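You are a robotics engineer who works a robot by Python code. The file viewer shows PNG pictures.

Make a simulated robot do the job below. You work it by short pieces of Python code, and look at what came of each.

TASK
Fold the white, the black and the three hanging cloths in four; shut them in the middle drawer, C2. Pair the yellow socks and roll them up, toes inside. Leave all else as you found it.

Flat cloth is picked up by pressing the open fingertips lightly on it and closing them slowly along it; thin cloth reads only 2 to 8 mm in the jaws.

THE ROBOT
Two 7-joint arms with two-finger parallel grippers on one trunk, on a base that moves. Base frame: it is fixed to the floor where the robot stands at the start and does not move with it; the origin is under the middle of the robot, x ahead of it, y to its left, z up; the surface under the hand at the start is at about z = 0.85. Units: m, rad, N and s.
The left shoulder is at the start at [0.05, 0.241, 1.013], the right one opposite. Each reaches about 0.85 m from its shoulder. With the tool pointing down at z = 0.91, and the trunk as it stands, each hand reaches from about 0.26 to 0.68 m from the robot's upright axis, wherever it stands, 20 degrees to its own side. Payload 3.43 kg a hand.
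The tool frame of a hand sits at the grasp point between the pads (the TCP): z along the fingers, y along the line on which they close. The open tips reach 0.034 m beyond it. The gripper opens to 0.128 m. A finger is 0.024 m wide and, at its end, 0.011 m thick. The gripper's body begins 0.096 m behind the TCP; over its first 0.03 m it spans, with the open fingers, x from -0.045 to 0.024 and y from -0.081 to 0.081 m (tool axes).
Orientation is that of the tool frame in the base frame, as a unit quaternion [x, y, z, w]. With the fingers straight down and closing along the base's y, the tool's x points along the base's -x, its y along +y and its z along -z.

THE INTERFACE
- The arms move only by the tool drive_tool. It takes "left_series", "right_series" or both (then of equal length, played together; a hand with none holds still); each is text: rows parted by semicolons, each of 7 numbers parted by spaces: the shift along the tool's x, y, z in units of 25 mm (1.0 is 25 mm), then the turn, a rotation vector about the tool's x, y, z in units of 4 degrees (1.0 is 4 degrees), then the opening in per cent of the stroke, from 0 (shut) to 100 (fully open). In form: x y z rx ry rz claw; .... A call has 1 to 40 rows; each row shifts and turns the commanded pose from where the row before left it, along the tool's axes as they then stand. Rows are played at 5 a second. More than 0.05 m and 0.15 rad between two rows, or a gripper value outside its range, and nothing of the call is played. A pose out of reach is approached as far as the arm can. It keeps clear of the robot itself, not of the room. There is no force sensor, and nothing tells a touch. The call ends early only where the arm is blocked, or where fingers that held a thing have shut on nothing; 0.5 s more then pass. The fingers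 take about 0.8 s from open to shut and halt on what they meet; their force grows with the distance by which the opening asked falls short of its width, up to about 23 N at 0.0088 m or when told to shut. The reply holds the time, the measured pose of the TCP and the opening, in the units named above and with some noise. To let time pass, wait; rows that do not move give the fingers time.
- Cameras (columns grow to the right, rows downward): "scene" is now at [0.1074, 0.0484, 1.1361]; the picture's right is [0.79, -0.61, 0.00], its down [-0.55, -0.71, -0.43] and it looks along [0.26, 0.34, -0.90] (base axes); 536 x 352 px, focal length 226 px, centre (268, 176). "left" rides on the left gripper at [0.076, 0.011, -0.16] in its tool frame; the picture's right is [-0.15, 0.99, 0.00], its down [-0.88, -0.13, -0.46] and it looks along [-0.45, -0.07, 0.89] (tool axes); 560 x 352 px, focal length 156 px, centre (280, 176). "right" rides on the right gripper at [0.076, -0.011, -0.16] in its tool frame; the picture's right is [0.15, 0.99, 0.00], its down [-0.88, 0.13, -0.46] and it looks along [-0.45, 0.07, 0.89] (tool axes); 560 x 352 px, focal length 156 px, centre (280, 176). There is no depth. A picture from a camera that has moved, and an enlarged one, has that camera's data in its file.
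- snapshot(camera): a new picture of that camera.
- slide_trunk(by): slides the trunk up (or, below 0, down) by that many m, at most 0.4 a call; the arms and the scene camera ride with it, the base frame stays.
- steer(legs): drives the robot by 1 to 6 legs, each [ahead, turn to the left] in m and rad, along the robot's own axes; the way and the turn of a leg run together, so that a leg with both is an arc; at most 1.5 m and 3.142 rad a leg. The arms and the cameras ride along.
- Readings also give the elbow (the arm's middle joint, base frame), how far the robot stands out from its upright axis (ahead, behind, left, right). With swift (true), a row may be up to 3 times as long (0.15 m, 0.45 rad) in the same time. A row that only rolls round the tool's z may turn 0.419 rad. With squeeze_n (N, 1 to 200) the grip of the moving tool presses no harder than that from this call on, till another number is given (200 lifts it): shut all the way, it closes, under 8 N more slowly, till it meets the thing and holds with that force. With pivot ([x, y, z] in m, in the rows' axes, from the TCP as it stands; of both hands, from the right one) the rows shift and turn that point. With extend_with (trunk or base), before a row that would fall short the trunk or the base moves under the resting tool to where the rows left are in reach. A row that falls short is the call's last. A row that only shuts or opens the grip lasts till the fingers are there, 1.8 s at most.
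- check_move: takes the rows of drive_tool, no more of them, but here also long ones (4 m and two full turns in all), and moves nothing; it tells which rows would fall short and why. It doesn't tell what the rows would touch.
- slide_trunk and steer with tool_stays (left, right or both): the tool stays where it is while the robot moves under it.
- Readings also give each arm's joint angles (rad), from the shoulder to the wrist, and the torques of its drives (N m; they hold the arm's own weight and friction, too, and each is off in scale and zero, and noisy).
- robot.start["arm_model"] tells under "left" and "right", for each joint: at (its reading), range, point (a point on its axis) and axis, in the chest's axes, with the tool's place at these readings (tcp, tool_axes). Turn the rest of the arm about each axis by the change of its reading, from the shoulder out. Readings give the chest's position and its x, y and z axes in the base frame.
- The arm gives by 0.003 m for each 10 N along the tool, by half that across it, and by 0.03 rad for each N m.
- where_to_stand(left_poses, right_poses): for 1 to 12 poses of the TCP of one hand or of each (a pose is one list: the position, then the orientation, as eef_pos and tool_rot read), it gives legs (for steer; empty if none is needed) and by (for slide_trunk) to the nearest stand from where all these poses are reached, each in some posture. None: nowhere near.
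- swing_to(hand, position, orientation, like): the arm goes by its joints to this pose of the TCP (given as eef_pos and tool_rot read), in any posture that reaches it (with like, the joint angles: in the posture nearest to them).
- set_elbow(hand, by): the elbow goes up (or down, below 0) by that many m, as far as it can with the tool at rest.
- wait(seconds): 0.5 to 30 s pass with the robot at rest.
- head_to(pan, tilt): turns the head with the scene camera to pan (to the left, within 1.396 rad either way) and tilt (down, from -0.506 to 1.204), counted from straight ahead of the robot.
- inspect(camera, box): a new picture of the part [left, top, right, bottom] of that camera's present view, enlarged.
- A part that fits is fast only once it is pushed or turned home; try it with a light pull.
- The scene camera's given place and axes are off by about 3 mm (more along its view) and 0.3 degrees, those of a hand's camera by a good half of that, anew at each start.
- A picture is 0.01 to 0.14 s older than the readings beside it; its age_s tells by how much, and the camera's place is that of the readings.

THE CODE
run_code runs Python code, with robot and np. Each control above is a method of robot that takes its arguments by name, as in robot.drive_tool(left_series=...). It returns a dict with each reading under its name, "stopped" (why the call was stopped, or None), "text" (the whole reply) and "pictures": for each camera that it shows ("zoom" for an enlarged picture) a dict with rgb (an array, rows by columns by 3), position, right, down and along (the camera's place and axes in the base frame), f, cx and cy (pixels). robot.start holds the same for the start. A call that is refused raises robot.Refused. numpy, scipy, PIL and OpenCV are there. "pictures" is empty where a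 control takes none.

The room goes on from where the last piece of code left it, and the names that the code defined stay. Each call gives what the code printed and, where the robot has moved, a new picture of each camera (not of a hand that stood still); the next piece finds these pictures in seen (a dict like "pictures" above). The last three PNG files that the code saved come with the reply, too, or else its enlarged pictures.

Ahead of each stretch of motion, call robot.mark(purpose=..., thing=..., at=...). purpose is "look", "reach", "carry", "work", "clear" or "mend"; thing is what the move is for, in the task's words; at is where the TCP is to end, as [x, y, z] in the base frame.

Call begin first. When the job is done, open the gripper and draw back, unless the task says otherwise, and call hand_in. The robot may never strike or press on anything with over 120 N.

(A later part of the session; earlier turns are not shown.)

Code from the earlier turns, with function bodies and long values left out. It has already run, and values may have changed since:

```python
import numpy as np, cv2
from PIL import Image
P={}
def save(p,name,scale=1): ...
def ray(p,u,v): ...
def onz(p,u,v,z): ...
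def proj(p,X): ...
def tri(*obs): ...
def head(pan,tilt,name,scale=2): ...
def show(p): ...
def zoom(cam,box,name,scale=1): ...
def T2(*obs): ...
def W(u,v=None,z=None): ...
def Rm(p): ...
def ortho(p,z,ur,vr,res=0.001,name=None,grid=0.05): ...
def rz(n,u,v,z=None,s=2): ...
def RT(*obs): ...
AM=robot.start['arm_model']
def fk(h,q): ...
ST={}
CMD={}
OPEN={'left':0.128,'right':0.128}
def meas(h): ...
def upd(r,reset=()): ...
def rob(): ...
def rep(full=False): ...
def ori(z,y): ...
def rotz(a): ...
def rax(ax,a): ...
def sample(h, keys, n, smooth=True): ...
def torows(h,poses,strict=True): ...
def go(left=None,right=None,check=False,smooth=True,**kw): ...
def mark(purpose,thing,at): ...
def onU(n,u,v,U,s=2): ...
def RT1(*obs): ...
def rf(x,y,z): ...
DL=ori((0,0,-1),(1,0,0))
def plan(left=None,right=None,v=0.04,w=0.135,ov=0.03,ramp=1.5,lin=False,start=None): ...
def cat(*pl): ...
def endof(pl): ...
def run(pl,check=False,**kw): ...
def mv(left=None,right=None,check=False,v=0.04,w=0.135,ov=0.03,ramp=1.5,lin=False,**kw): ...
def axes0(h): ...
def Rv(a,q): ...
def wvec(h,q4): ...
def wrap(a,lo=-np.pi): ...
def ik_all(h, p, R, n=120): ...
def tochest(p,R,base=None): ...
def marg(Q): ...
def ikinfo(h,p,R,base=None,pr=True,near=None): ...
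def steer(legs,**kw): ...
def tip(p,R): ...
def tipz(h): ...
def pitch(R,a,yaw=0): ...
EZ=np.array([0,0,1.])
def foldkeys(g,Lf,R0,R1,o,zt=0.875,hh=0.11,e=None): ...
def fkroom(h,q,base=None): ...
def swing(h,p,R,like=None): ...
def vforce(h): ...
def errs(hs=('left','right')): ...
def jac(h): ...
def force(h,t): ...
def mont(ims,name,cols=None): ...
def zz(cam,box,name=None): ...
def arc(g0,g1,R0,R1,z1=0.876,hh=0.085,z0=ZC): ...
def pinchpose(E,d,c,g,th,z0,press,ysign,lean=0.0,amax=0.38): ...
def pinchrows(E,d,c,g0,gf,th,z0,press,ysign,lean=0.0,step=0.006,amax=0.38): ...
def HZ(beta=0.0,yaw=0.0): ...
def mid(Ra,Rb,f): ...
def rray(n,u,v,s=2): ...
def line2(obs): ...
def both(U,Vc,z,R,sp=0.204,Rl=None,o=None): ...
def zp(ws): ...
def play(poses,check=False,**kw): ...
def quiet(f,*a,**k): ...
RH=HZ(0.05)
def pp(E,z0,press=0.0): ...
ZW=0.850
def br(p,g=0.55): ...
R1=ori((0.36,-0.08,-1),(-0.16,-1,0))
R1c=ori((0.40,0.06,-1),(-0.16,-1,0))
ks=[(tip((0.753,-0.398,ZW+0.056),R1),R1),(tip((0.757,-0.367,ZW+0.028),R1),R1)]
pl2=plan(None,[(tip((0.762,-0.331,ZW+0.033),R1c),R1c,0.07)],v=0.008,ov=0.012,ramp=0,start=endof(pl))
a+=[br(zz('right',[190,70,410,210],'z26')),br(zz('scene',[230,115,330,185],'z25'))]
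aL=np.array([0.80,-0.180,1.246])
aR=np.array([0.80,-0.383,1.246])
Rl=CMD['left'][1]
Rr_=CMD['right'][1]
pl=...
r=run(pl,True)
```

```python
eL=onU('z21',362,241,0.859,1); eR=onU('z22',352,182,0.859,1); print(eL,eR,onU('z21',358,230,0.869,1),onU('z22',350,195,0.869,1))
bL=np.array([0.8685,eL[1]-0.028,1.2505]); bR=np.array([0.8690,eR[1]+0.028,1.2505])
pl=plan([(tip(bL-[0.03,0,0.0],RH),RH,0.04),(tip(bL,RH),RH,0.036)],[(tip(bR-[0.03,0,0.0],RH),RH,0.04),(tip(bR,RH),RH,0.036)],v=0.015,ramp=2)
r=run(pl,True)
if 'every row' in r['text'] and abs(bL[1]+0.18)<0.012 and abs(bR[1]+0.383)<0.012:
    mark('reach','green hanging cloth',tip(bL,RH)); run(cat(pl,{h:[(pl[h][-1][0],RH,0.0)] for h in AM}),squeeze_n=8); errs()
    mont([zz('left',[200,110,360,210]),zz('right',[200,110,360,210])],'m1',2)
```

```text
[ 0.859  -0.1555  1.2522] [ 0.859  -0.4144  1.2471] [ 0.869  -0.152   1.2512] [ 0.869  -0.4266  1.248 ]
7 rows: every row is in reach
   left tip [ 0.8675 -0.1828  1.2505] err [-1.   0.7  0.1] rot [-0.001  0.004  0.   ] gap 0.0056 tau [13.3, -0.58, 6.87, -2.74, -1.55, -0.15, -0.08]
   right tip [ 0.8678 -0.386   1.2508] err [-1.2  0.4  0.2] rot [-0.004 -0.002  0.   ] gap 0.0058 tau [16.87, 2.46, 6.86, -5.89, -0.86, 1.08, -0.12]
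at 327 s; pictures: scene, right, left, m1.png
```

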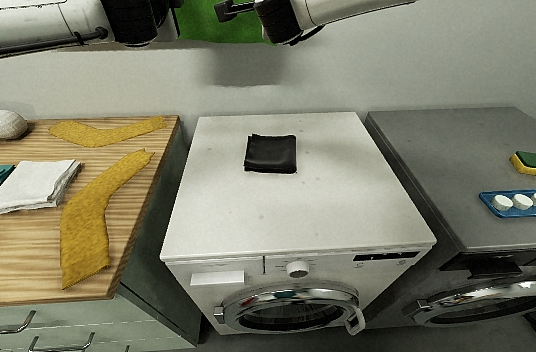

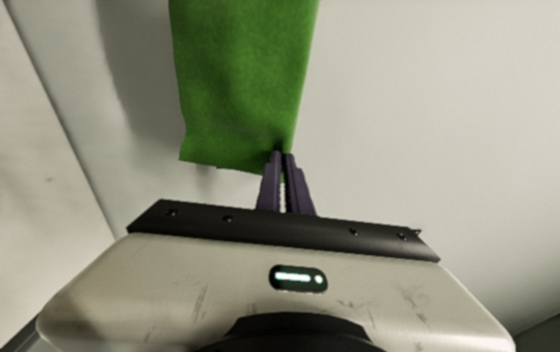

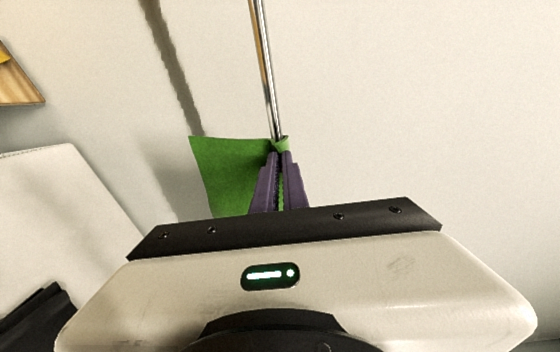

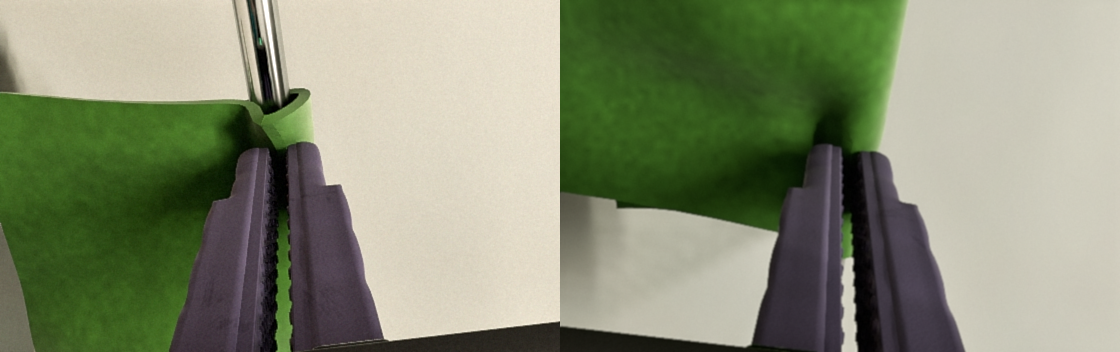

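```python
mark('work','green hanging cloth',tip(bL-[0.05,0,-0.02],RH))
pl=plan([(tip(bL-[0.008,0,0],RH),RH)],[(tip(bR-[0.008,0,0],RH),RH)],v=0.003,ramp=0)
pl=cat(pl,plan([(tip(bL-[0.05,0,-0.025],RH),RH)],[(tip(bR-[0.0505,0,-0.025],RH),RH)],v=0.01,ramp=0,start=endof(pl)))
run(pl,squeeze_n=200); errs()
mont([zz('left',[180,100,380,220]),zz('right',[180,100,380,220])],'m1',2)
```

```text
left tip [ 0.819  -0.1827  1.2749] err [ 0.5  0.9 -0.5] rot [-0.003  0.002  0.   ] gap 0.0034 tau [11.85, -0.83, 6.97, -2.13, -1.64, -0.13, -0.03]
   right tip [ 0.8185 -0.3857  1.2751] err [ 0.   0.7 -0.3] rot [-0.003  0.002  0.   ] gap 0.0032 tau [15.22, 1.75, 6.49, -5.21, -0.97, 1.02, -0.16]
at 330 s; pictures: scene, right, left, m1.png
```

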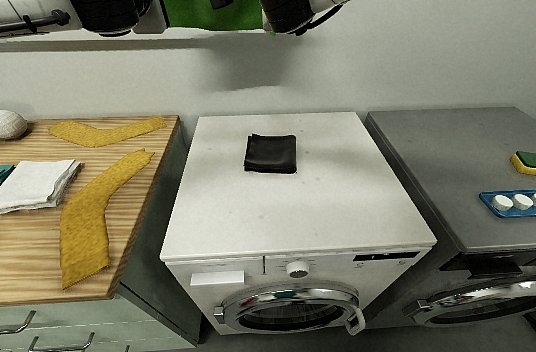

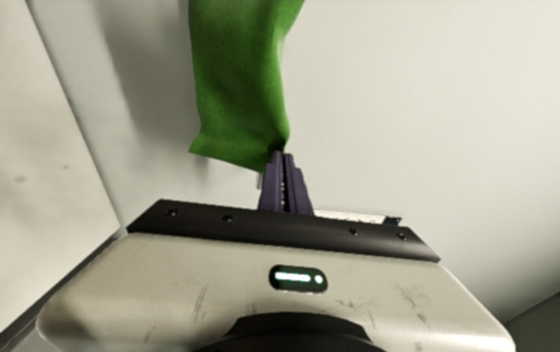

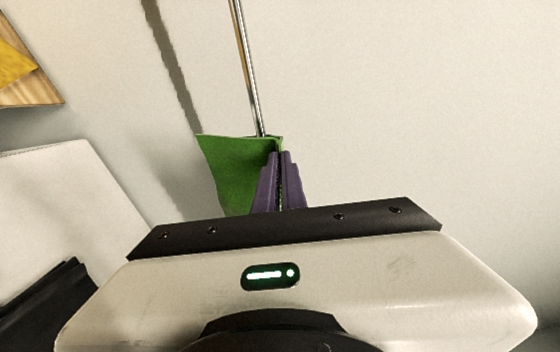

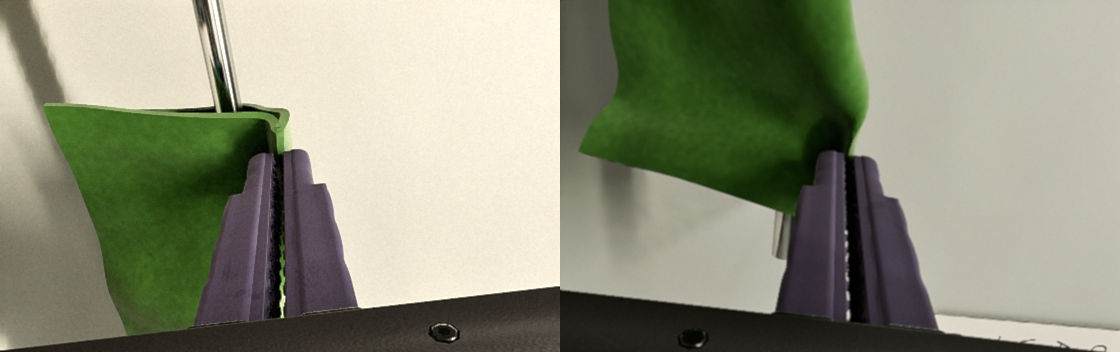

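```python
Vc=-0.2845
ws=[both(0.775,Vc,1.305,HZ(-0.1),0.204),both(0.71,Vc-0.005,1.285,HZ(-0.35),0.205),both(0.57,-0.305,1.11,HZ(-1.05),0.207),both(0.478,-0.31,1.003,HZ(-1.5),0.208)]
pl=plan(*zp(ws),v=0.03,w=0.1,ramp=2)
ws=[both(0.50,-0.31,0.972,pitch(DL,-0.05),0.209),both(0.56,-0.31,0.912,pitch(DL,-0.25),0.21),both(0.595,-0.31,0.878,pitch(DL,-0.35),0.21),both(0.606,-0.31,0.872,pitch(DL,-0.35),0.21)]
pl2=plan(*zp(ws),v=0.015,w=0.1,ramp=2,start=endof(pl))
r=run(cat(pl,pl2),True)
if 'every row' in r['text']:
    mark('carry','green hanging cloth',ws[-1][0][0]); run(pl); errs()
    a=[zz('left',[220,95,340,170],'z24'),zz('scene',[170,170,350,270],'z25')]
    if min(ST['left_finger_gap'],ST['right_finger_gap'])>0.002:
        run(pl2); errs()
    mont(a+[zz('left',[180,90,360,200]),zz('scene',[170,160,340,260])],'m1',2)
```

```text
35 rows: every row is in reach
   left tip [ 0.4787 -0.2053  1.0022] err [ 0.8  0.8 -0.8] rot [-0.002  0.002 -0.002] gap 0.0032 tau [9.15, -0.44, 5.89, -2.42, -0.18, 0.01, -0.04]
   right tip [ 0.478  -0.4141  1.0024] err [-0.1 -0.1 -0.6] rot [-0.    -0.004  0.002] gap 0.003 tau [11.55, -0.75, 8.13, -2.73, -0.07, 0.22, -0.19]
   left tip [ 0.606  -0.2044  0.8714] err [-0.1  0.5 -0.5] rot [ 0.001 -0.002 -0.001] gap 0.0032 tau [14.3, 0.49, 4.37, -1.0, 0.23, -0.33, 0.0]
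   right tip [ 0.606  -0.4146  0.871 ] err [-0.2  0.4 -0.9] rot [-0.002 -0.005 -0.003] gap 0.003 tau [18.87, -0.32, 4.95, -1.3, 0.07, 0.54, -0.04]
at 339 s; pictures: scene, right, left, m1.png
```

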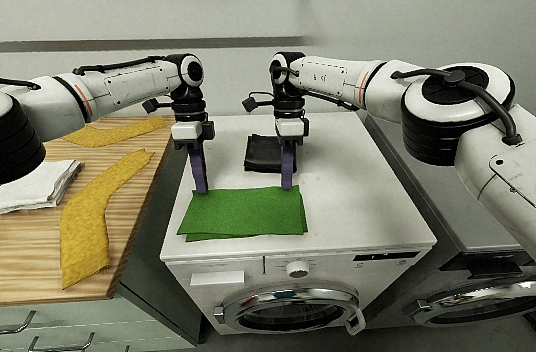

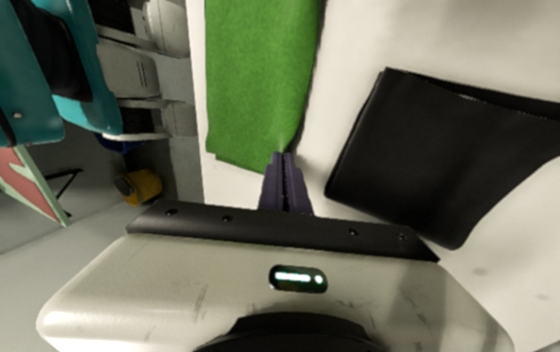

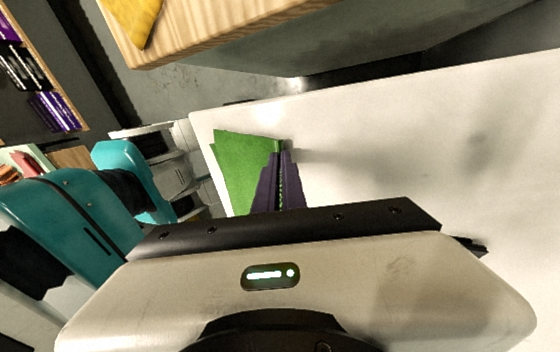

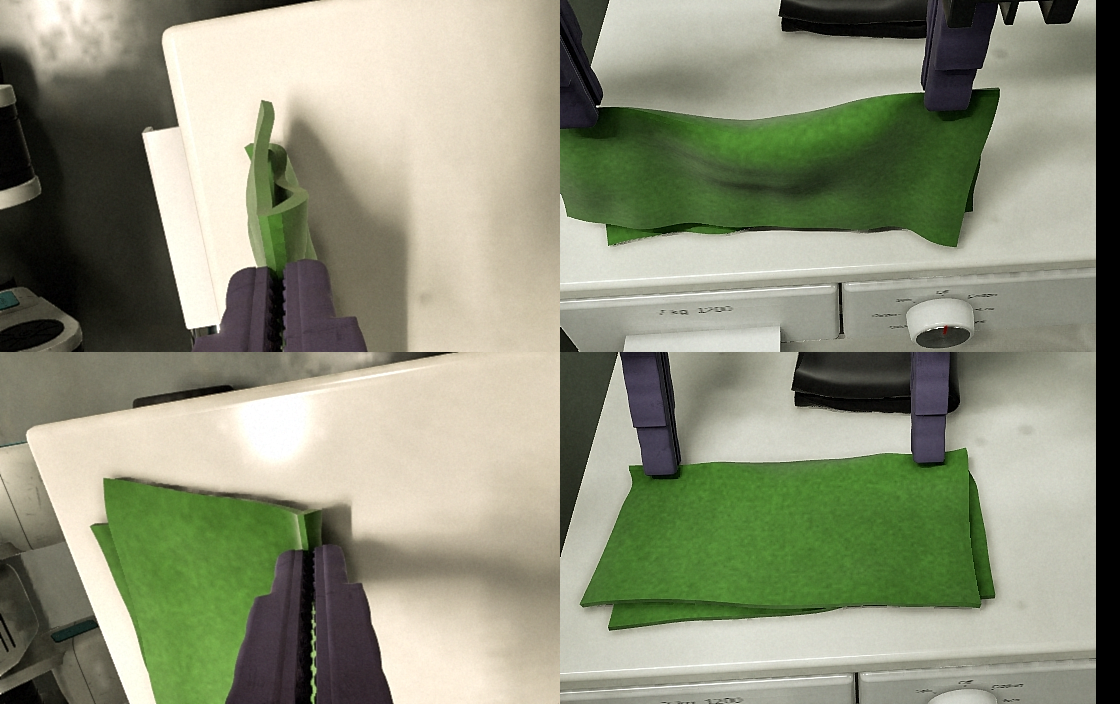

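```python
mark('clear','green cloth',(0.58,-0.05,1.0))
ws=[both(0.609,-0.31,0.876,pitch(DL,-0.35),0.21,o=0.024),both(0.617,-0.31,0.915,pitch(DL,-0.28),0.21,o=0.035)]
pl=plan(*zp(ws),v=0.012,ov=0.01,ramp=1)
E=(0.548,-0.452); dd=np.array([0.0,1,0]); CC=0.05
p0,R0,g0=pinchpose(E,dd,CC,0.058,0.0065,ZW,0.001,-1)
Rl=pitch(DL,0.1)
pl=cat(pl,plan([((0.60,-0.15,0.985),Rl,0.04),((0.55,-0.03,1.03),Rl,0.04)],[((0.59,-0.43,0.975),mid(ws[1][1][1],R0,0.5),0.05),(p0+EZ*0.04,R0,0.058)],v=0.03,start=endof(pl)))
r=run(pl,True)
if 'every row' in r['text']:
    run(pl); errs(['right'])
    zz('right',[120,70,360,210],'z26');zz('scene',[165,165,335,260],'z25')
    b=ortho('z25',ZW+0.006,(0.44,0.66),(-0.50,-0.14),0.0005,None,0.02); c=ortho('z26',ZW+0.006,(0.44,0.66),(-0.50,-0.36),0.0005,None,0.02)
    Image.fromarray(np.concatenate([b,c],1)).save('m1.png')
```

```text
21 rows: every row is in reach
   right tip [ 0.5479 -0.4309  0.8917] err [-0.2 -0.1 -1.1] rot [ 0.002 -0.003 -0.002] gap 0.0564 tau [14.51, -1.71, 8.4, -2.28, 0.02, 0.02, -0.14]
at 344 s; pictures: scene, right, left, m1.png
```

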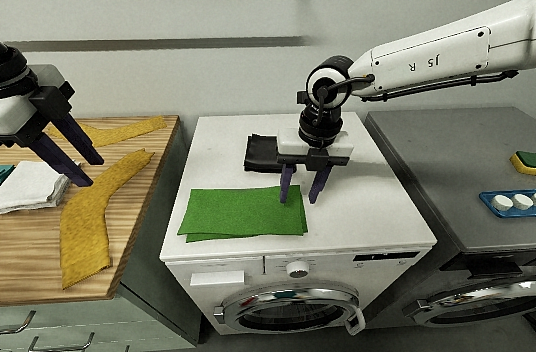

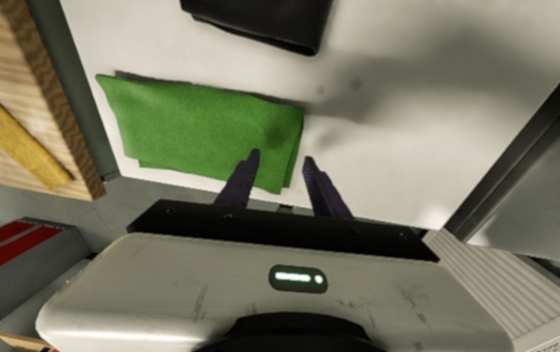

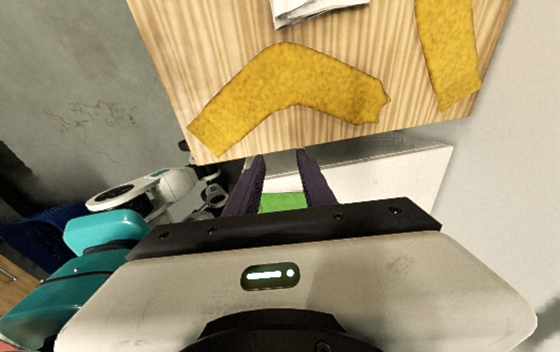

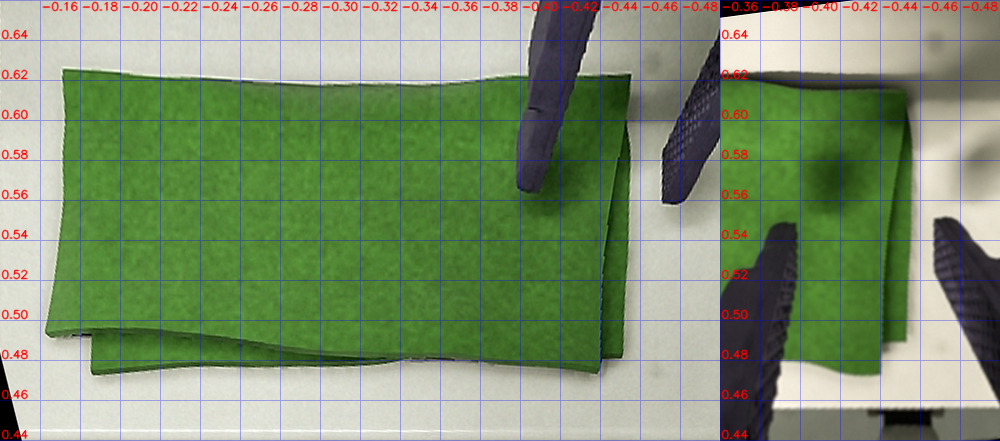

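```python
E=(0.550,-0.454)
p0,R0,g0=pinchpose(E,dd,CC,0.058,0.0065,ZW,0.0006,-1)
mark('work','green cloth',p0)
run({'right':plan(None,[(p0+EZ*0.008,R0),(p0,R0)],v=0.01,ramp=2)['right']+pinchrows(E,dd,CC,0.058,0.012,0.0065,ZW,0.0006,-1)}); errs(['right'])
a=[zz('right',[200,90,380,210])]
g0=tipz('right'); g1=np.array([0.552,-0.226,0]); Rs=CMD['right'][1]
R1=ori((0.0,-0.2,-1),(0.0,-1,0))
ks=arc(g0,g1,Rs,R1,z1=ZW+0.027,hh=0.08,z0=ZW)
lk=[((0.54,0.0,1.03),Rl),((0.53,0.04,1.03),Rl),((0.52,0.08,1.03),Rl),((0.51,0.10,1.03),Rl)]
r=run(plan(lk,ks,v=0.02),True)
if 'every row' in r['text'] and ST['right_finger_gap']>0.007:
    mark('work','green cloth',ks[-1][0]); mv(lk,ks,v=0.02); errs(['right'])
a+=[zz('right',[170,70,390,210],'z26'),zz('scene',[160,165,280,255],'z25')]; mont(a,'m1',2)
```

```text
right tip [ 0.5511 -0.4112  0.8546] err [ 0.9 -1.2  0.5] rot [-0.007 -0.001 -0.007] gap 0.0086 tau [13.2, -2.56, 8.57, -0.16, 0.18, -0.16, -0.14]
14 rows: right hand would fall short: row 13, 14 (row 13: the arm would meet the robot's body; short by 0.019 m and 0.035 rad; no clear posture reaches the last pose from here; it does with the tool turned by [0.244, 0.07, 0.0] rad about the base axes; with extend_with the robot looks for a place from which the rows are in reach)
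at 352 s; pictures: scene, right, m1.png
```

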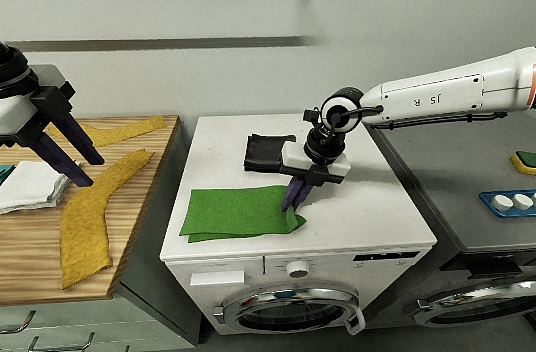

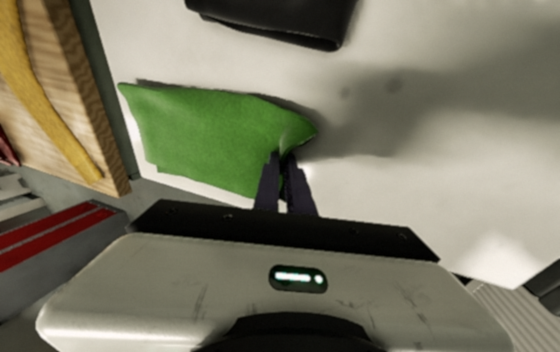

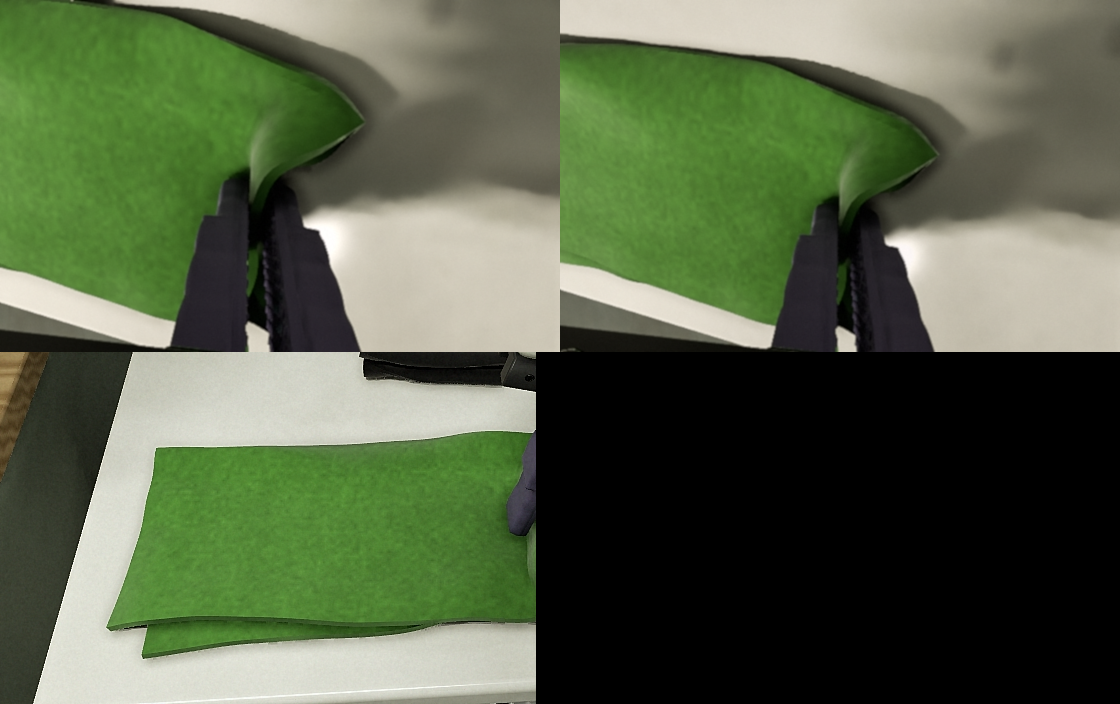

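```python
import inspect as _i
rep()
print(CMD, OPEN)
try: print(lk)
except Exception as e: print(e)
```

```text
t 351.9 stopped None robot(U,V,hd) [ 0.0783 -0.3427 -0.01  ] chest z 1.1536 out [0.58, 0.28, 0.56, 0.44]
  left p [ 0.5499 -0.0296  1.0295] err mm [-0.1  0.4 -0.5] rot err [ 0.003 -0.002 -0.001] gap 0.041 elbow [0.292 0.156 1.227]
     q [2.035, 1.035, -1.819, 1.775, 1.759, -1.602, -0.841] tau [8.94, -3.45, 6.37, -1.67, -0.21, 0.14, -0.04]
  right p [ 0.5509 -0.4206  0.8873] err mm [ 0.9 -1.2  0.5] rot err [-0.007 -0.001 -0.007] gap 0.0086 elbow [ 0.395 -0.713  1.235]
     q [1.902, 0.476, -2.15, 1.676, -1.119, 0.901, 0.951] tau [13.2, -2.56, 8.57, -0.16, 0.18, -0.16, -0.14]
{'left': (array([ 0.55, -0.03,  1.03]), array([[ 0.    ,  0.995 ,  0.0998],
       [ 1.    ,  0.    ,  0.    ],
       [ 0.    ,  0.0998, -0.995 ]])), 'right': (array([ 0.55  , -0.4194,  0.8868]), array([[ 1.    ,  0.    ,  0.    ],
       [ 0.    , -0.9592,  0.2826],
       [ 0.    , -0.2826, -0.9592]]))} {'left': np.float64(0.04), 'right': 0.0}
[((0.54, 0.0, 1.03), array([[ 0.    ,  0.995 ,  0.0998],
       [ 1.    ,  0.    ,  0.    ],
       [ 0.    ,  0.0998, -0.995 ]])), ((0.53, 0.04, 1.03), array([[ 0.    ,  0.995 ,  0.0998],
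       [ 1.    ,  0.    ,  0.    ],
       [ 0.    ,  0.0998, -0.995 ]])), ((0.52, 0.08, 1.03), array([[ 0.    ,  0.995 ,  0.0998],
       [ 1.    ,  0.    ,  0.    ],
       [ 0.    ,  0.0998, -0.995 ]])), ((0.51, 0.1, 1.03), array([[ 0.    ,  0.995 ,  0.0998],
       [ 1.    ,  0.    ,  0.    ],
       [ 0.    ,  0.0998, -0.995 ]]))]
at 352 s; pictures: none, as the robot has not moved
```

```python
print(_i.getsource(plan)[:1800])
for zdir in [(0.05,0.05,-1),(0.15,0.0,-1),(0.15,-0.1,-1),(0.25,-0.1,-1),(0.1,0.1,-1)]:
    R1=ori(zdir,(0,-1,0))
    ks=arc(tipz('right'),(0.552,-0.226,0),CMD['right'][1],R1,z1=ZW+0.027,hh=0.08,z0=ZW)
    pl=plan(left=[(p,R,0.04) for p,R in lk],right=[(p,R,0.0) for p,R in ks],v=0.025)
    print(zdir); run(pl,True)
P['s']=robot.snapshot(camera='scene')['pictures']['scene']
P['r']=robot.snapshot(camera='right')['pictures']['right']
save(P['s'],'s',2); save(P['r'],'r',2)
```

```text
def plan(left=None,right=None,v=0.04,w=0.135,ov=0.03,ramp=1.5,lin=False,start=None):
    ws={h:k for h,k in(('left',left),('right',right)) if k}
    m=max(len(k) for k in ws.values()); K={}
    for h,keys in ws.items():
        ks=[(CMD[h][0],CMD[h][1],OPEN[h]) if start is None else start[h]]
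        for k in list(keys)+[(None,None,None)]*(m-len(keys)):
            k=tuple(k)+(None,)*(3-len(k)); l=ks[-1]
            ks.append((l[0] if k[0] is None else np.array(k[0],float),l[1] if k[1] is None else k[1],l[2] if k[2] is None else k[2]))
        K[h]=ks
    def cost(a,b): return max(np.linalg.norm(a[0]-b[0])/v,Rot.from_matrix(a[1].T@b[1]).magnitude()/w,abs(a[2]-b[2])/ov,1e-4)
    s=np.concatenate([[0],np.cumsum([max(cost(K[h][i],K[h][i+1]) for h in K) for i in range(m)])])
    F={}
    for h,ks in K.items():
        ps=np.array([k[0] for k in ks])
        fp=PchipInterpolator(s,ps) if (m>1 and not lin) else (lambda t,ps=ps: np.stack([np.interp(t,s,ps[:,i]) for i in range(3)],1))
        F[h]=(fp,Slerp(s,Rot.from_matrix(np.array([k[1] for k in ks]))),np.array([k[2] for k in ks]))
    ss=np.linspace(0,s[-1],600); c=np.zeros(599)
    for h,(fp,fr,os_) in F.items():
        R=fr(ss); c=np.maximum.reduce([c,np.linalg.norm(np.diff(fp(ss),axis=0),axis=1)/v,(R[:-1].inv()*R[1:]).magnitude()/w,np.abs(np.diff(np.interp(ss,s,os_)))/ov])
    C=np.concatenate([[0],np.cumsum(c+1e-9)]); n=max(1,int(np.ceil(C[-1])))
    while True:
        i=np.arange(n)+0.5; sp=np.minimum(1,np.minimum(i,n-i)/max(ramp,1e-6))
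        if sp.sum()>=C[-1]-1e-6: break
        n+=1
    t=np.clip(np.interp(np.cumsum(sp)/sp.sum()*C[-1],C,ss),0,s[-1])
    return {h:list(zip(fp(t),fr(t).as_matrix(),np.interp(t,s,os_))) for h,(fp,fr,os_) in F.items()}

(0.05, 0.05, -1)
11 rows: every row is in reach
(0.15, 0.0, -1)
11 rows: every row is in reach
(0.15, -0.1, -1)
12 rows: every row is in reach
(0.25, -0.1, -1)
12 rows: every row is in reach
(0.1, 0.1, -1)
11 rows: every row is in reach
at 352 s; pictures: scene, s.png, r.png
```

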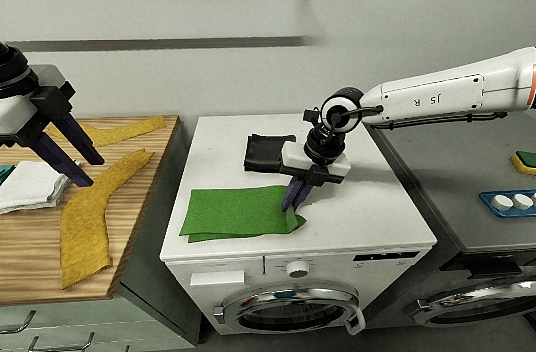

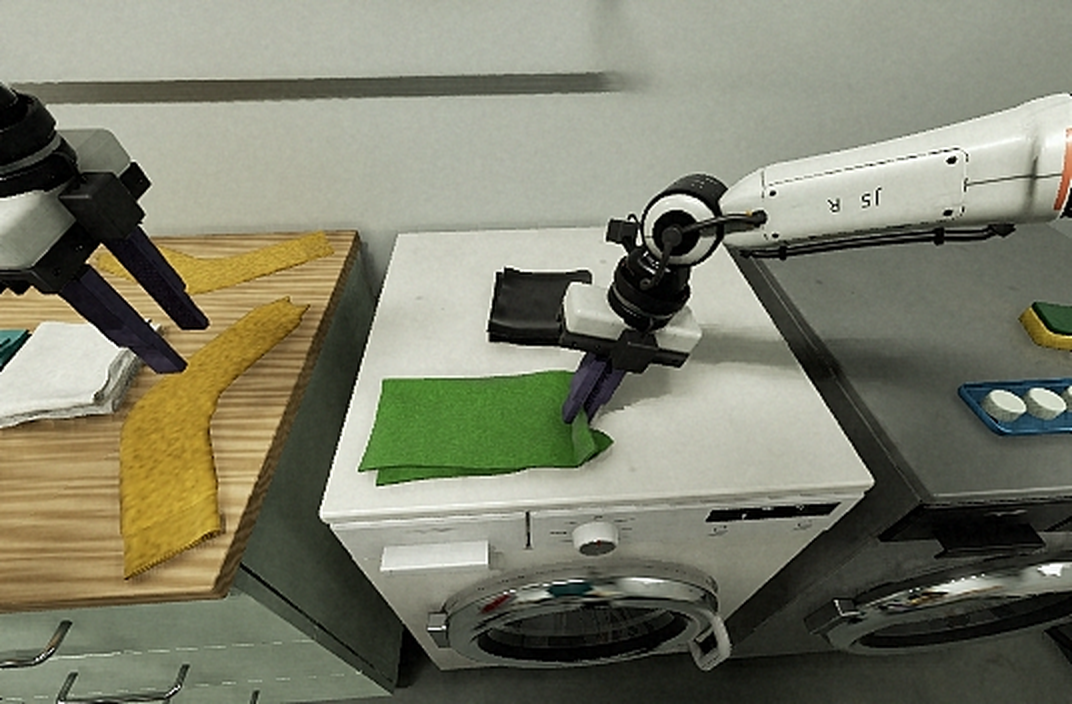

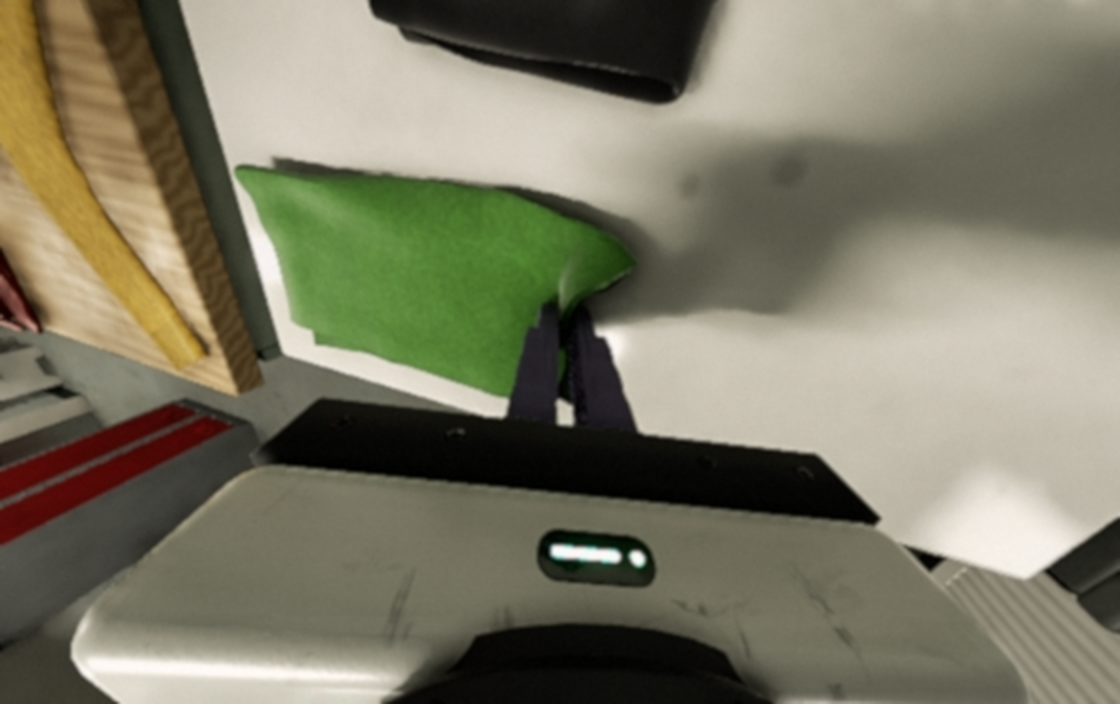

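```python
R1=ori((0.13,-0.02,-1),(0,-1,0))
ks=arc(tipz('right'),(0.552,-0.226,0),CMD['right'][1],R1,z1=ZW+0.027,hh=0.08,z0=ZW)
pl=plan(left=[(p,R,0.04) for p,R in lk],right=[(p,R,0.0) for p,R in ks],v=0.022)
r=run(pl,True)
if 'every row' in r['text']:
    mark('work','green cloth: second fold',ks[-1][0])
    run(pl); errs()
    P['s']=robot.snapshot(camera='scene')['pictures']['scene']
    zoom('scene',(160,150,320,260),'z1')
    ortho('z1',ZW+0.005,(0.42,0.70),(-0.45,-0.10),0.0005,'o1')
```

```text
13 rows: every row is in reach
   left tip [0.5133 0.1011 0.9955] err [-0.1  1.1 -0.7] rot [ 0.003 -0.002 -0.001] gap 0.041 tau [6.8, -5.59, 6.27, -1.04, -0.21, 0.11, 0.0]
   right tip [ 0.5521 -0.2261  0.8755] err [-0.1 -0.1 -1.5] rot [ 0.001 -0.006 -0.004] gap 0.008 tau [15.02, 2.56, 7.02, -2.05, -0.23, -0.11, -0.09]
at 355 s; pictures: scene, right, left, z1.png, o1.png
```

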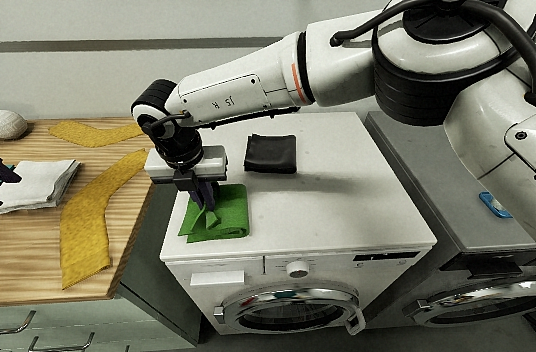

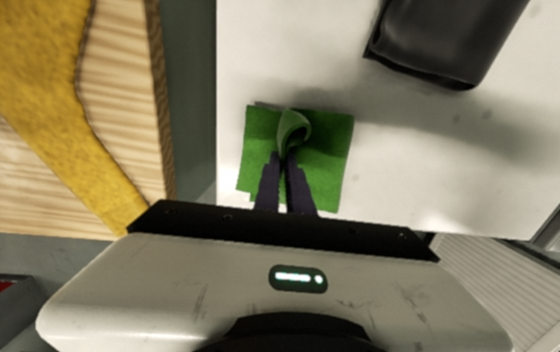

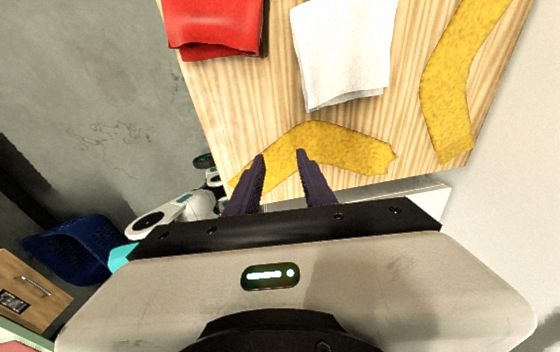

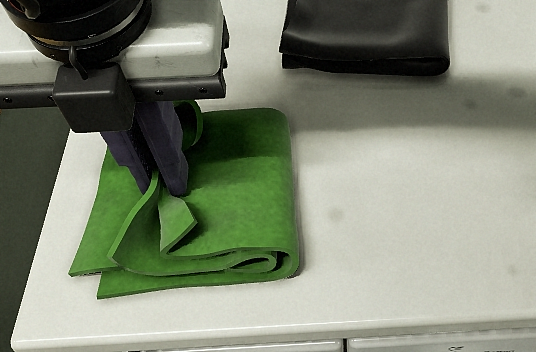

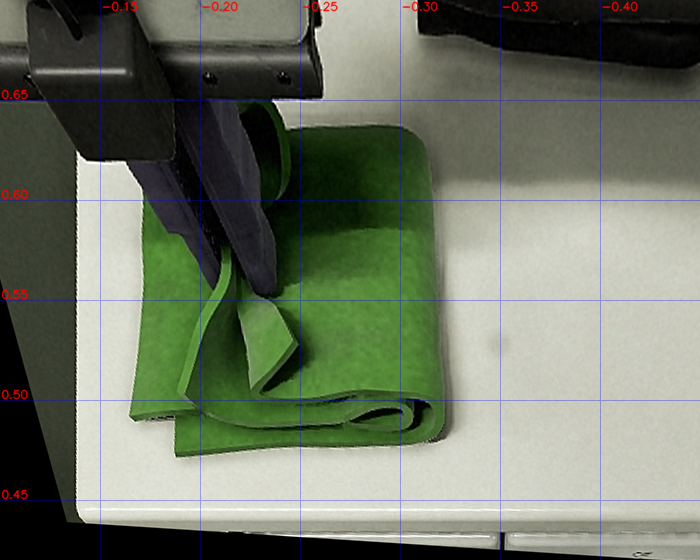

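```python
p,R=CMD['right']
pl=plan(right=[(p+np.array([0,0.040,0.005]),R,0.07)],v=0.008,ov=0.012,ramp=0)
r=run(pl,True)
if 'every row' in r['text']:
    mark('clear','green cloth',pl['right'][-1][0])
    run(pl); errs(['right'])
    zoom('scene',(160,150,320,260),'z1')
    zoom('right',(200,70,400,220),'z2')
```

```text
6 rows: right hand would fall short: row 5, 6 (row 5: the arm would meet the robot's body; short by 0.004 m and 0.0 rad; no clear posture reaches the last pose from here; it does with the base 0.1 m ahead and 0.0 to the left; it does with the tool turned by [0.244, 0.07, 0.035] rad about the base axes; with extend_with the robot looks for a place from which the rows are in reach)
at 355 s; pictures: scene
```

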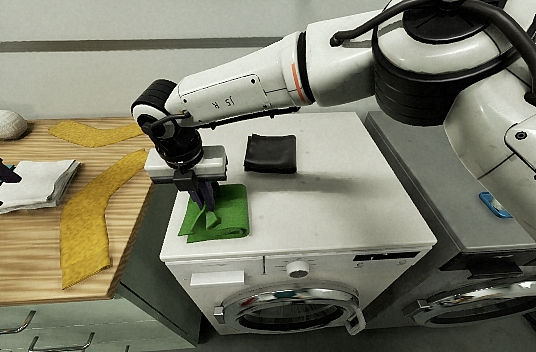

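```python
t0=CMD['right'][0]+0.034*CMD['right'][1][:,2]
R2=ori((0.15,0.14,-1),(0,-1,0))
pl=plan(right=[(tip(t0+np.array([0,0.040,0.009]),R2),R2,0.07)],v=0.008,ov=0.012,ramp=0)
r=run(pl,True)
if 'every row' in r['text']:
    mark('clear','green cloth',pl['right'][-1][0])
    run(pl); errs(['right'])
    zoom('scene',(160,150,320,260),'z1')
    zoom('right',(200,70,400,220),'z2')
```

```text
6 rows: every row is in reach
   right tip [ 0.5525 -0.1867  0.8851] err [ 0.4 -0.7 -0.9] rot [-0.003 -0.004 -0.001] gap 0.07 tau [14.23, 2.78, 8.61, -1.69, -0.07, -0.24, -0.17]
at 357 s; pictures: scene, right, z1.png, z2.png
```

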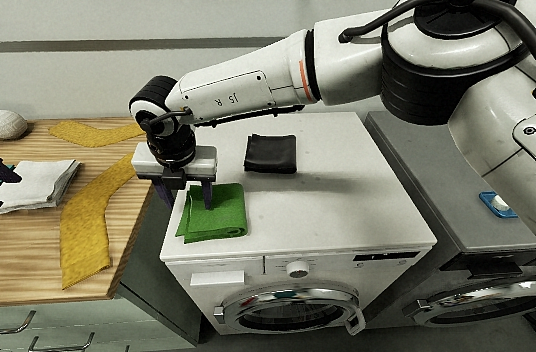

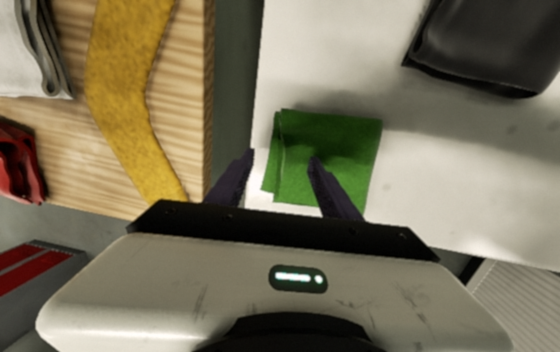

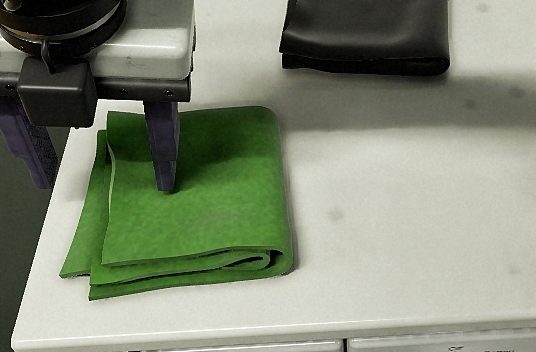

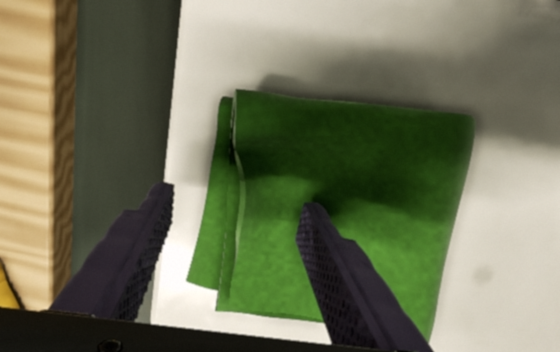

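```python
def best(h,p,R,base,sg6=None):
    Q,El,d=ik_all(h,*tochest(p,R,base)); sg=1 if h=='left' else -1
    ok=(El[:,1]*sg>0.12)
    if sg6: ok&=Q[:,5]*sg6>0
    if h=='left': ok&=(Q[:,1]<1.57)|(Q[:,0]>0)
    Q,El=Q[ok],El[ok]
    if not len(Q): return 'NONE d=%.2f'%d
    m=marg(Q); j=np.argmax(m); return 'd=%.2f m=%.2f n=%d q=%s el=%s'%(d,m[j],len(Q),np.round(Q[j],1),np.round(El[j],2))
for cz in (0.88,0.96):
    base=(0.078,-0.343,-0.01,cz); print('cz',cz)
    for pit,yaw in ((0.5,0),(0.5,0.4),(0.7,0.3)):
        R=HZ(-pit,yaw)
        for U in (0.28,0.362,0.18,0.0):
            print('  ',pit,yaw,U,best('left',tip((U+0.012,0.23,0.485),R),R,base,-1))
```

```text
cz 0.88
   0.5 0 0.28 d=0.43 m=0.56 n=38 q=[ 0.2  1.7 -2.   1.7 -1.6 -1.3  1.6] el=[0.04 0.55 0.03]
   0.5 0 0.362 d=0.43 m=0.82 n=81 q=[ 0.   1.7 -1.6  1.7 -1.6 -1.1  1.6] el=[0.05 0.55 0.03]
   0.5 0 0.18 d=0.46 m=0.03 n=3 q=[-1.1  0.2  1.1  1.6  2.3 -1.1  3. ] el=[-0.21  0.31 -0.15]
   0.5 0 0.0 d=0.55 m=0.23 n=36 q=[-0.9  0.1  1.6  1.   1.9 -1.8  2.8] el=[-0.19  0.31 -0.18]
   0.5 0.4 0.28 d=0.36 m=0.54 n=48 q=[ 0.3  1.7 -2.   2.  -1.2 -1.3  1.3] el=[0.03 0.55 0.02]
   0.5 0.4 0.362 d=0.36 m=0.85 n=77 q=[ 0.1  1.7 -1.6  2.  -1.  -1.1  1.2] el=[0.05 0.55 0.03]
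   0.5 0.4 0.18 d=0.39 m=0.12 n=25 q=[-0.6 -0.3  1.5  1.9  1.6 -1.2 -2.9] el=[-0.11  0.18 -0.26]
   0.5 0.4 0.0 d=0.49 m=0.24 n=21 q=[ 1.7  2.   2.3  1.4 -1.6 -1.8  1.7] el=[-0.1   0.51 -0.04]
   0.7 0.3 0.28 d=0.35 m=0.68 n=86 q=[ 0.1  1.9 -1.7  2.  -1.2 -1.   1.4] el=[0.04 0.54 0.08]
   0.7 0.3 0.362 d=0.35 m=0.69 n=112 q=[ 0.1  1.9 -1.5  2.  -1.  -0.8  1.3] el=[0.04 0.54 0.07]
   0.7 0.3 0.18 d=0.38 m=0.49 n=55 q=[ 2.5  1.4  1.7  2.  -1.3 -1.5  1.6] el=[0.07 0.55 0.03]
   0.7 0.3 0.0 d=0.47 m=0.29 n=17 q=[ 1.6  1.8  2.3  1.5 -1.5 -1.7  1.6] el=[-0.05  0.54 -0.02]
cz 0.96
   0.5 0 0.28 d=0.49 m=0.73 n=37 q=[-0.4  1.5 -1.4  1.4 -1.6 -1.3  1.6] el=[ 0.03  0.55 -0.05]
   0.5 0 0.362 d=0.48 m=0.89 n=57 q=[-0.3  1.5 -1.3  1.5 -1.6 -1.   1.6] el=[ 0.04  0.55 -0.05]
   0.5 0 0.18 d=0.51 m=0.54 n=62 q=[ 2.3  1.8  2.   1.3 -1.7 -1.5  1.6] el=[-0.01  0.54 -0.07]
   0.5 0 0.0 d=0.60 m=0.29 n=103 q=[-0.9  0.3  1.4  0.6  2.  -1.7  2.5] el=[-0.17  0.35 -0.19]
   0.5 0.4 0.28 d=0.42 m=0.68 n=50 q=[-0.3  1.4 -1.4  1.7 -1.1 -1.3  1.4] el=[ 0.03  0.55 -0.06]
   0.5 0.4 0.362 d=0.42 m=0.88 n=83 q=[-0.3  1.5 -1.2  1.8 -1.  -1.1  1.2] el=[ 0.04  0.55 -0.05]
   0.5 0.4 0.18 d=0.45 m=0.50 n=39 q=[ 2.4  1.8  1.9  1.6 -1.3 -1.5  1.5] el=[-0.    0.54 -0.07]
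   0.5 0.4 0.0 d=0.54 m=0.36 n=72 q=[ 2.   2.2  2.1  1.1 -1.5 -1.6  1.7] el=[-0.12  0.48 -0.1 ]
   0.7 0.3 0.28 d=0.41 m=0.41 n=55 q=[-0.7  0.   1.   1.8  1.3 -0.8 -2.6] el=[-0.14  0.26 -0.24]
   0.7 0.3 0.362 d=0.41 m=0.54 n=68 q=[-0.6  0.1  0.9  1.8  1.1 -0.7 -2.3] el=[-0.11  0.3  -0.26]
   0.7 0.3 0.18 d=0.43 m=0.66 n=36 q=[-0.3  1.5 -1.7  1.7 -1.3 -1.3  1.5] el=[ 0.04  0.55 -0.03]
   0.7 0.3 0.0 d=0.51 m=0.46 n=70 q=[ 2.   2.   2.   1.3 -1.5 -1.5  1.7] el=[-0.08  0.52 -0.07]
at 357 s; pictures: none, as the robot has not moved
```

```python
def sols(h,p,R,base):
    Q,El,d=ik_all(h,*tochest(p,R,base)); sg=1 if h=='left' else -1
    ok=(El[:,1]*sg>0.2)&(Q[:,1]<1.5)
    return Q[ok],El[ok],d
def chain(h,poses,base,q0=None):
    # dynamic programming: cheapest joint path with margins
    prev=None
    for p,R in poses:
        Q,El,d=sols(h,p,R,base)
        if not len(Q): return None
        pen=3*np.clip(0.5-marg(Q),0,1)**2
        if prev is None:
            c=pen+(0 if q0 is None else 0.1*np.linalg.norm(Q-q0,axis=1)); paths=[[q] for q in Q]
        else:
            Qp,cp,pp=prev; D=np.linalg.norm(Q[:,None]-Qp[None],axis=2)**2+cp[None]
            j=D.argmin(1); c=D.min(1)+pen; paths=[pp[k]+[q] for k,q in zip(j,Q)]
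        prev=(Q,c,paths)
    j=prev[1].argmin(); return prev[1][j],np.array(prev[2][j])
q0=np.array(ST['left_joint angles']) if 'left_joint angles' in ST else None
print([k for k in ST if 'left' in k]); print(q0)
for cz in (1.0,1.06):
  base=(0.078,-0.343,-0.01,cz)
  for pit,yaw in ((0.7,0),(0.7,0.3),(0.5,0.4)):
    for roll in (0,np.pi):
        R=HZ(-pit,yaw)@rax((0,0,1),roll)
        r=chain('left',[(tip((U+0.012,0.22,0.48),R),R) for U in np.linspace(0.362,0.0,7)],base,q0)
        print(cz,pit,yaw,round(roll),None if r is None else (round(r[0],2),np.round(r[1][0],1),np.round(r[1][-1],1)))
```

```text
['left_eef_pos', 'left_tool_rot', 'left_finger_gap', 'left_joint angles', 'left_joint torques', 'left_elbow', 'trunk travel left (down, up)', "left joints allow a turn about the tool's z of", 'left hand out of reach, approached as far as the arm can']
[ 2.049  1.358 -1.773  1.749  1.674 -1.721 -1.169]
1.0 0.7 0 0 (np.float64(0.85), array([-0.2,  1.5, -1.2,  1.5,  1.6,  0.7, -1.6]), array([-0.8,  1. , -1.5,  0.8,  1.6,  1.6, -1.4]))
1.0 0.7 0 3 (np.float64(0.85), array([-0.3,  0.1,  1.1,  1.5,  1.2, -1.2,  0.2]), array([-0.7,  0.2,  1.6,  0.8,  1.6, -1.6, -0.5]))
1.0 0.7 0.3 0 (np.float64(0.84), array([-0.4,  1.4, -1. ,  1.7,  2.1,  0.8, -1.9]), array([-0.8,  1.1, -1.5,  1.1,  1.8,  1.6, -1.4]))
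1.0 0.7 0.3 3 (np.float64(0.87), array([-0.4,  1.4, -1. ,  1.7, -1.1, -0.8, -1.9]), array([-0.8,  1.1, -1.5,  1.1, -1.4, -1.6, -1.4]))
1.0 0.5 0.4 0 (np.float64(0.89), array([-0.2,  1.3, -1.2,  1.6,  2.1,  1.1, -1.9]), array([-0.8,  0.9, -1.3,  0.9,  1.8,  1.7, -1.4]))
1.0 0.5 0.4 3 (np.float64(0.89), array([-0.2,  1.3, -1.2,  1.6, -1.1, -1.1, -1.9]), array([-0.8,  0.9, -1.3,  0.9, -1.4, -1.7, -1.4]))
1.06 0.7 0 0 None
1.06 0.7 0 3 None
1.06 0.7 0.3 0 (np.float64(0.73), array([ 0.1,  1.3, -1.5,  1.4,  2. ,  0.8, -1.8]), array([-0.6,  0.9, -1.6,  0.8,  1.8,  1.5, -1.3]))
1.06 0.7 0.3 3 (np.float64(0.76), array([ 0.1,  1.3, -1.5,  1.4, -1.1, -0.8, -1.8]), array([-0.6,  0.9, -1.6,  0.8, -1.3, -1.5, -1.3]))
1.06 0.5 0.4 0 (np.float64(0.99), array([-0.2,  1.1, -1.2,  1.3,  2. ,  1. , -1.9]), array([-0.7,  0.5, -1.3,  0.3,  1.7,  1.6, -1.1]))
1.06 0.5 0.4 3 (np.float64(1.0), array([-0.1,  1.1, -1.3,  1.3, -1.1, -1. , -1.8]), array([-0.7,  0.6, -1.4,  0.3, -1.4, -1.6, -1.1]))
at 357 s; pictures: none, as the robot has not moved
```

```python
pr,Rr=CMD['right']; Rp=ori((0.1,0,-1),(0,-1,0))
Rl=pitch(DL,0.25,0.2)
pl=plan(left=[((0.46,0.11,1.03),mid(CMD['left'][1],Rl,0.3),0.04),((0.34,0.14,1.0),mid(CMD['left'][1],Rl,0.7),0.045),((0.20,0.17,0.95),Rl,0.05)],
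        right=[(pr+np.array([-0.003,-0.012,0.06]),Rr,0.07),((0.50,-0.42,1.06),mid(Rr,Rp,0.6),0.06),((0.42,-0.66,1.13),Rp,0.05)],v=0.045)
r=run(pl,True)
base=(0.078,-0.343,-0.01,1.0)
RH=HZ(-0.65,0.25)
print(best('left',(0.20,0.17,0.80),Rl,base,-1))
rr=chain('left',[(tip(np.array((0.374,0.22,0.48))-0.10*RH[:,2],RH),RH)]+[(tip((U+0.012,0.22,0.48),RH),RH) for U in np.linspace(0.362,0.0,7)],base,q0); print(np.round(rr[1],2))
```

```text
14 rows: left hand would fall short: row 13, 14 (row 13: joint 2, 6 at its end (1 is at the shoulder); short by 0.014 m and 0.0 rad; another posture of the arm reaches the last pose; with extend_with the robot looks for a place from which the rows are in reach)
d=0.26 m=0.72 n=35 q=[ 2.2  0.3  1.5  2.4 -1.7 -1.3  2.2] el=[0.28 0.36 0.17]
[[-0.78 -0.03  0.97  1.89 -1.74  0.77  0.5 ]
 [-0.54  0.09  0.85  1.63 -1.87  0.69  0.49]
 [-0.64  0.04  0.93  1.63 -1.69  0.73  0.32]
 [-0.73 -0.    1.    1.59 -1.5   0.79  0.14]
 [-0.79 -0.04  1.09  1.52 -1.37  0.9  -0.02]
 [-0.8  -0.06  1.21  1.4  -1.3   1.05 -0.16]
 [-0.78 -0.06  1.37  1.24 -1.31  1.24 -0.27]
 [-0.77  0.01  1.52  1.01 -1.34  1.41 -0.41]]
at 357 s; pictures: scene
```

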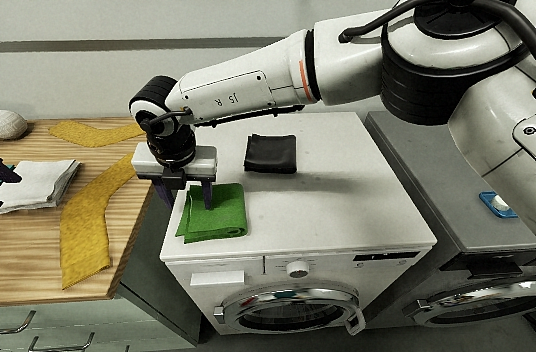

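```python
pg=tip(np.array((0.374,0.22,0.48))-0.10*RH[:,2],RH); print(pg)
R0=CMD['left'][1]
for Vw,f1,f2 in ((0.24,0.15,0.5),(0.26,0.3,0.7),(0.2,0.1,0.3)):
    pl=plan(left=[((0.42,0.17,1.01),mid(R0,RH,f1*0.5),0.04),((0.27,Vw,0.93),mid(R0,RH,f1),0.045),((0.24,Vw,0.82),mid(R0,RH,f2),0.05),(pg+np.array([-0.01,0,0.15]),RH,0.05)],v=0.045)
    run(pl,True)
    rr=chain('left',[(p,R) for p,R,o in pl['left']],(0.078,-0.343,-0.01,1.154),q0)
    if rr: print(round(rr[0],2),np.round(rr[1][::3],1))
```

```text
[0.2706 0.1936 0.5611]
14 rows: left hand would fall short: row 13, 14 (row 13: joint 2, 3, 7 at its end (1 is at the shoulder); short by 0.015 m and 0.052 rad; another posture of the arm reaches the last pose; with extend_with the robot looks for a place from which the rows are in reach)
6.88 [[ 1.   1.3 -0.6  1.8  1.5 -2.  -1.2]
 [-0.7  1.3  1.2  2.   1.5 -1.9 -1.4]
 [-1.   0.9  1.4  2.   1.4 -1.8 -1.8]
 [-0.7  0.3  1.3  2.1  1.1 -1.5 -2.2]
 [-0.8 -0.   1.1  1.9  1.4 -0.9 -2.6]]
14 rows: left hand would fall short: row 13, 14 (row 13: joint 2, 7 at its end (1 is at the shoulder); short by 0.033 m and 0.07 rad; another posture of the arm reaches the last pose; with extend_with the robot looks for a place from which the rows are in reach)
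6.2 [[ 1.   1.3 -0.5  1.8  1.5 -2.  -1.2]
 [-0.8  1.2  1.3  2.   1.5 -1.8 -1.4]
 [-0.9  0.8  1.5  2.   1.4 -1.8 -1.8]
 [-0.7  0.3  1.4  2.   1.2 -1.5 -2.3]
 [-0.7 -0.1  1.1  1.9  1.4 -0.9 -2.7]]
15 rows: every row is in reach
7.41 [[ 1.   1.3 -0.6  1.8  1.5 -2.  -1.2]
 [-0.8  1.3  1.2  2.   1.5 -1.9 -1.4]
 [-1.   0.8  1.4  2.2  1.4 -1.9 -1.7]
 [-0.8  0.3  1.2  2.2  1.1 -1.6 -2.1]
 [-0.7 -0.   1.1  2.   1.2 -1.  -2.5]]
at 357 s; pictures: scene
```

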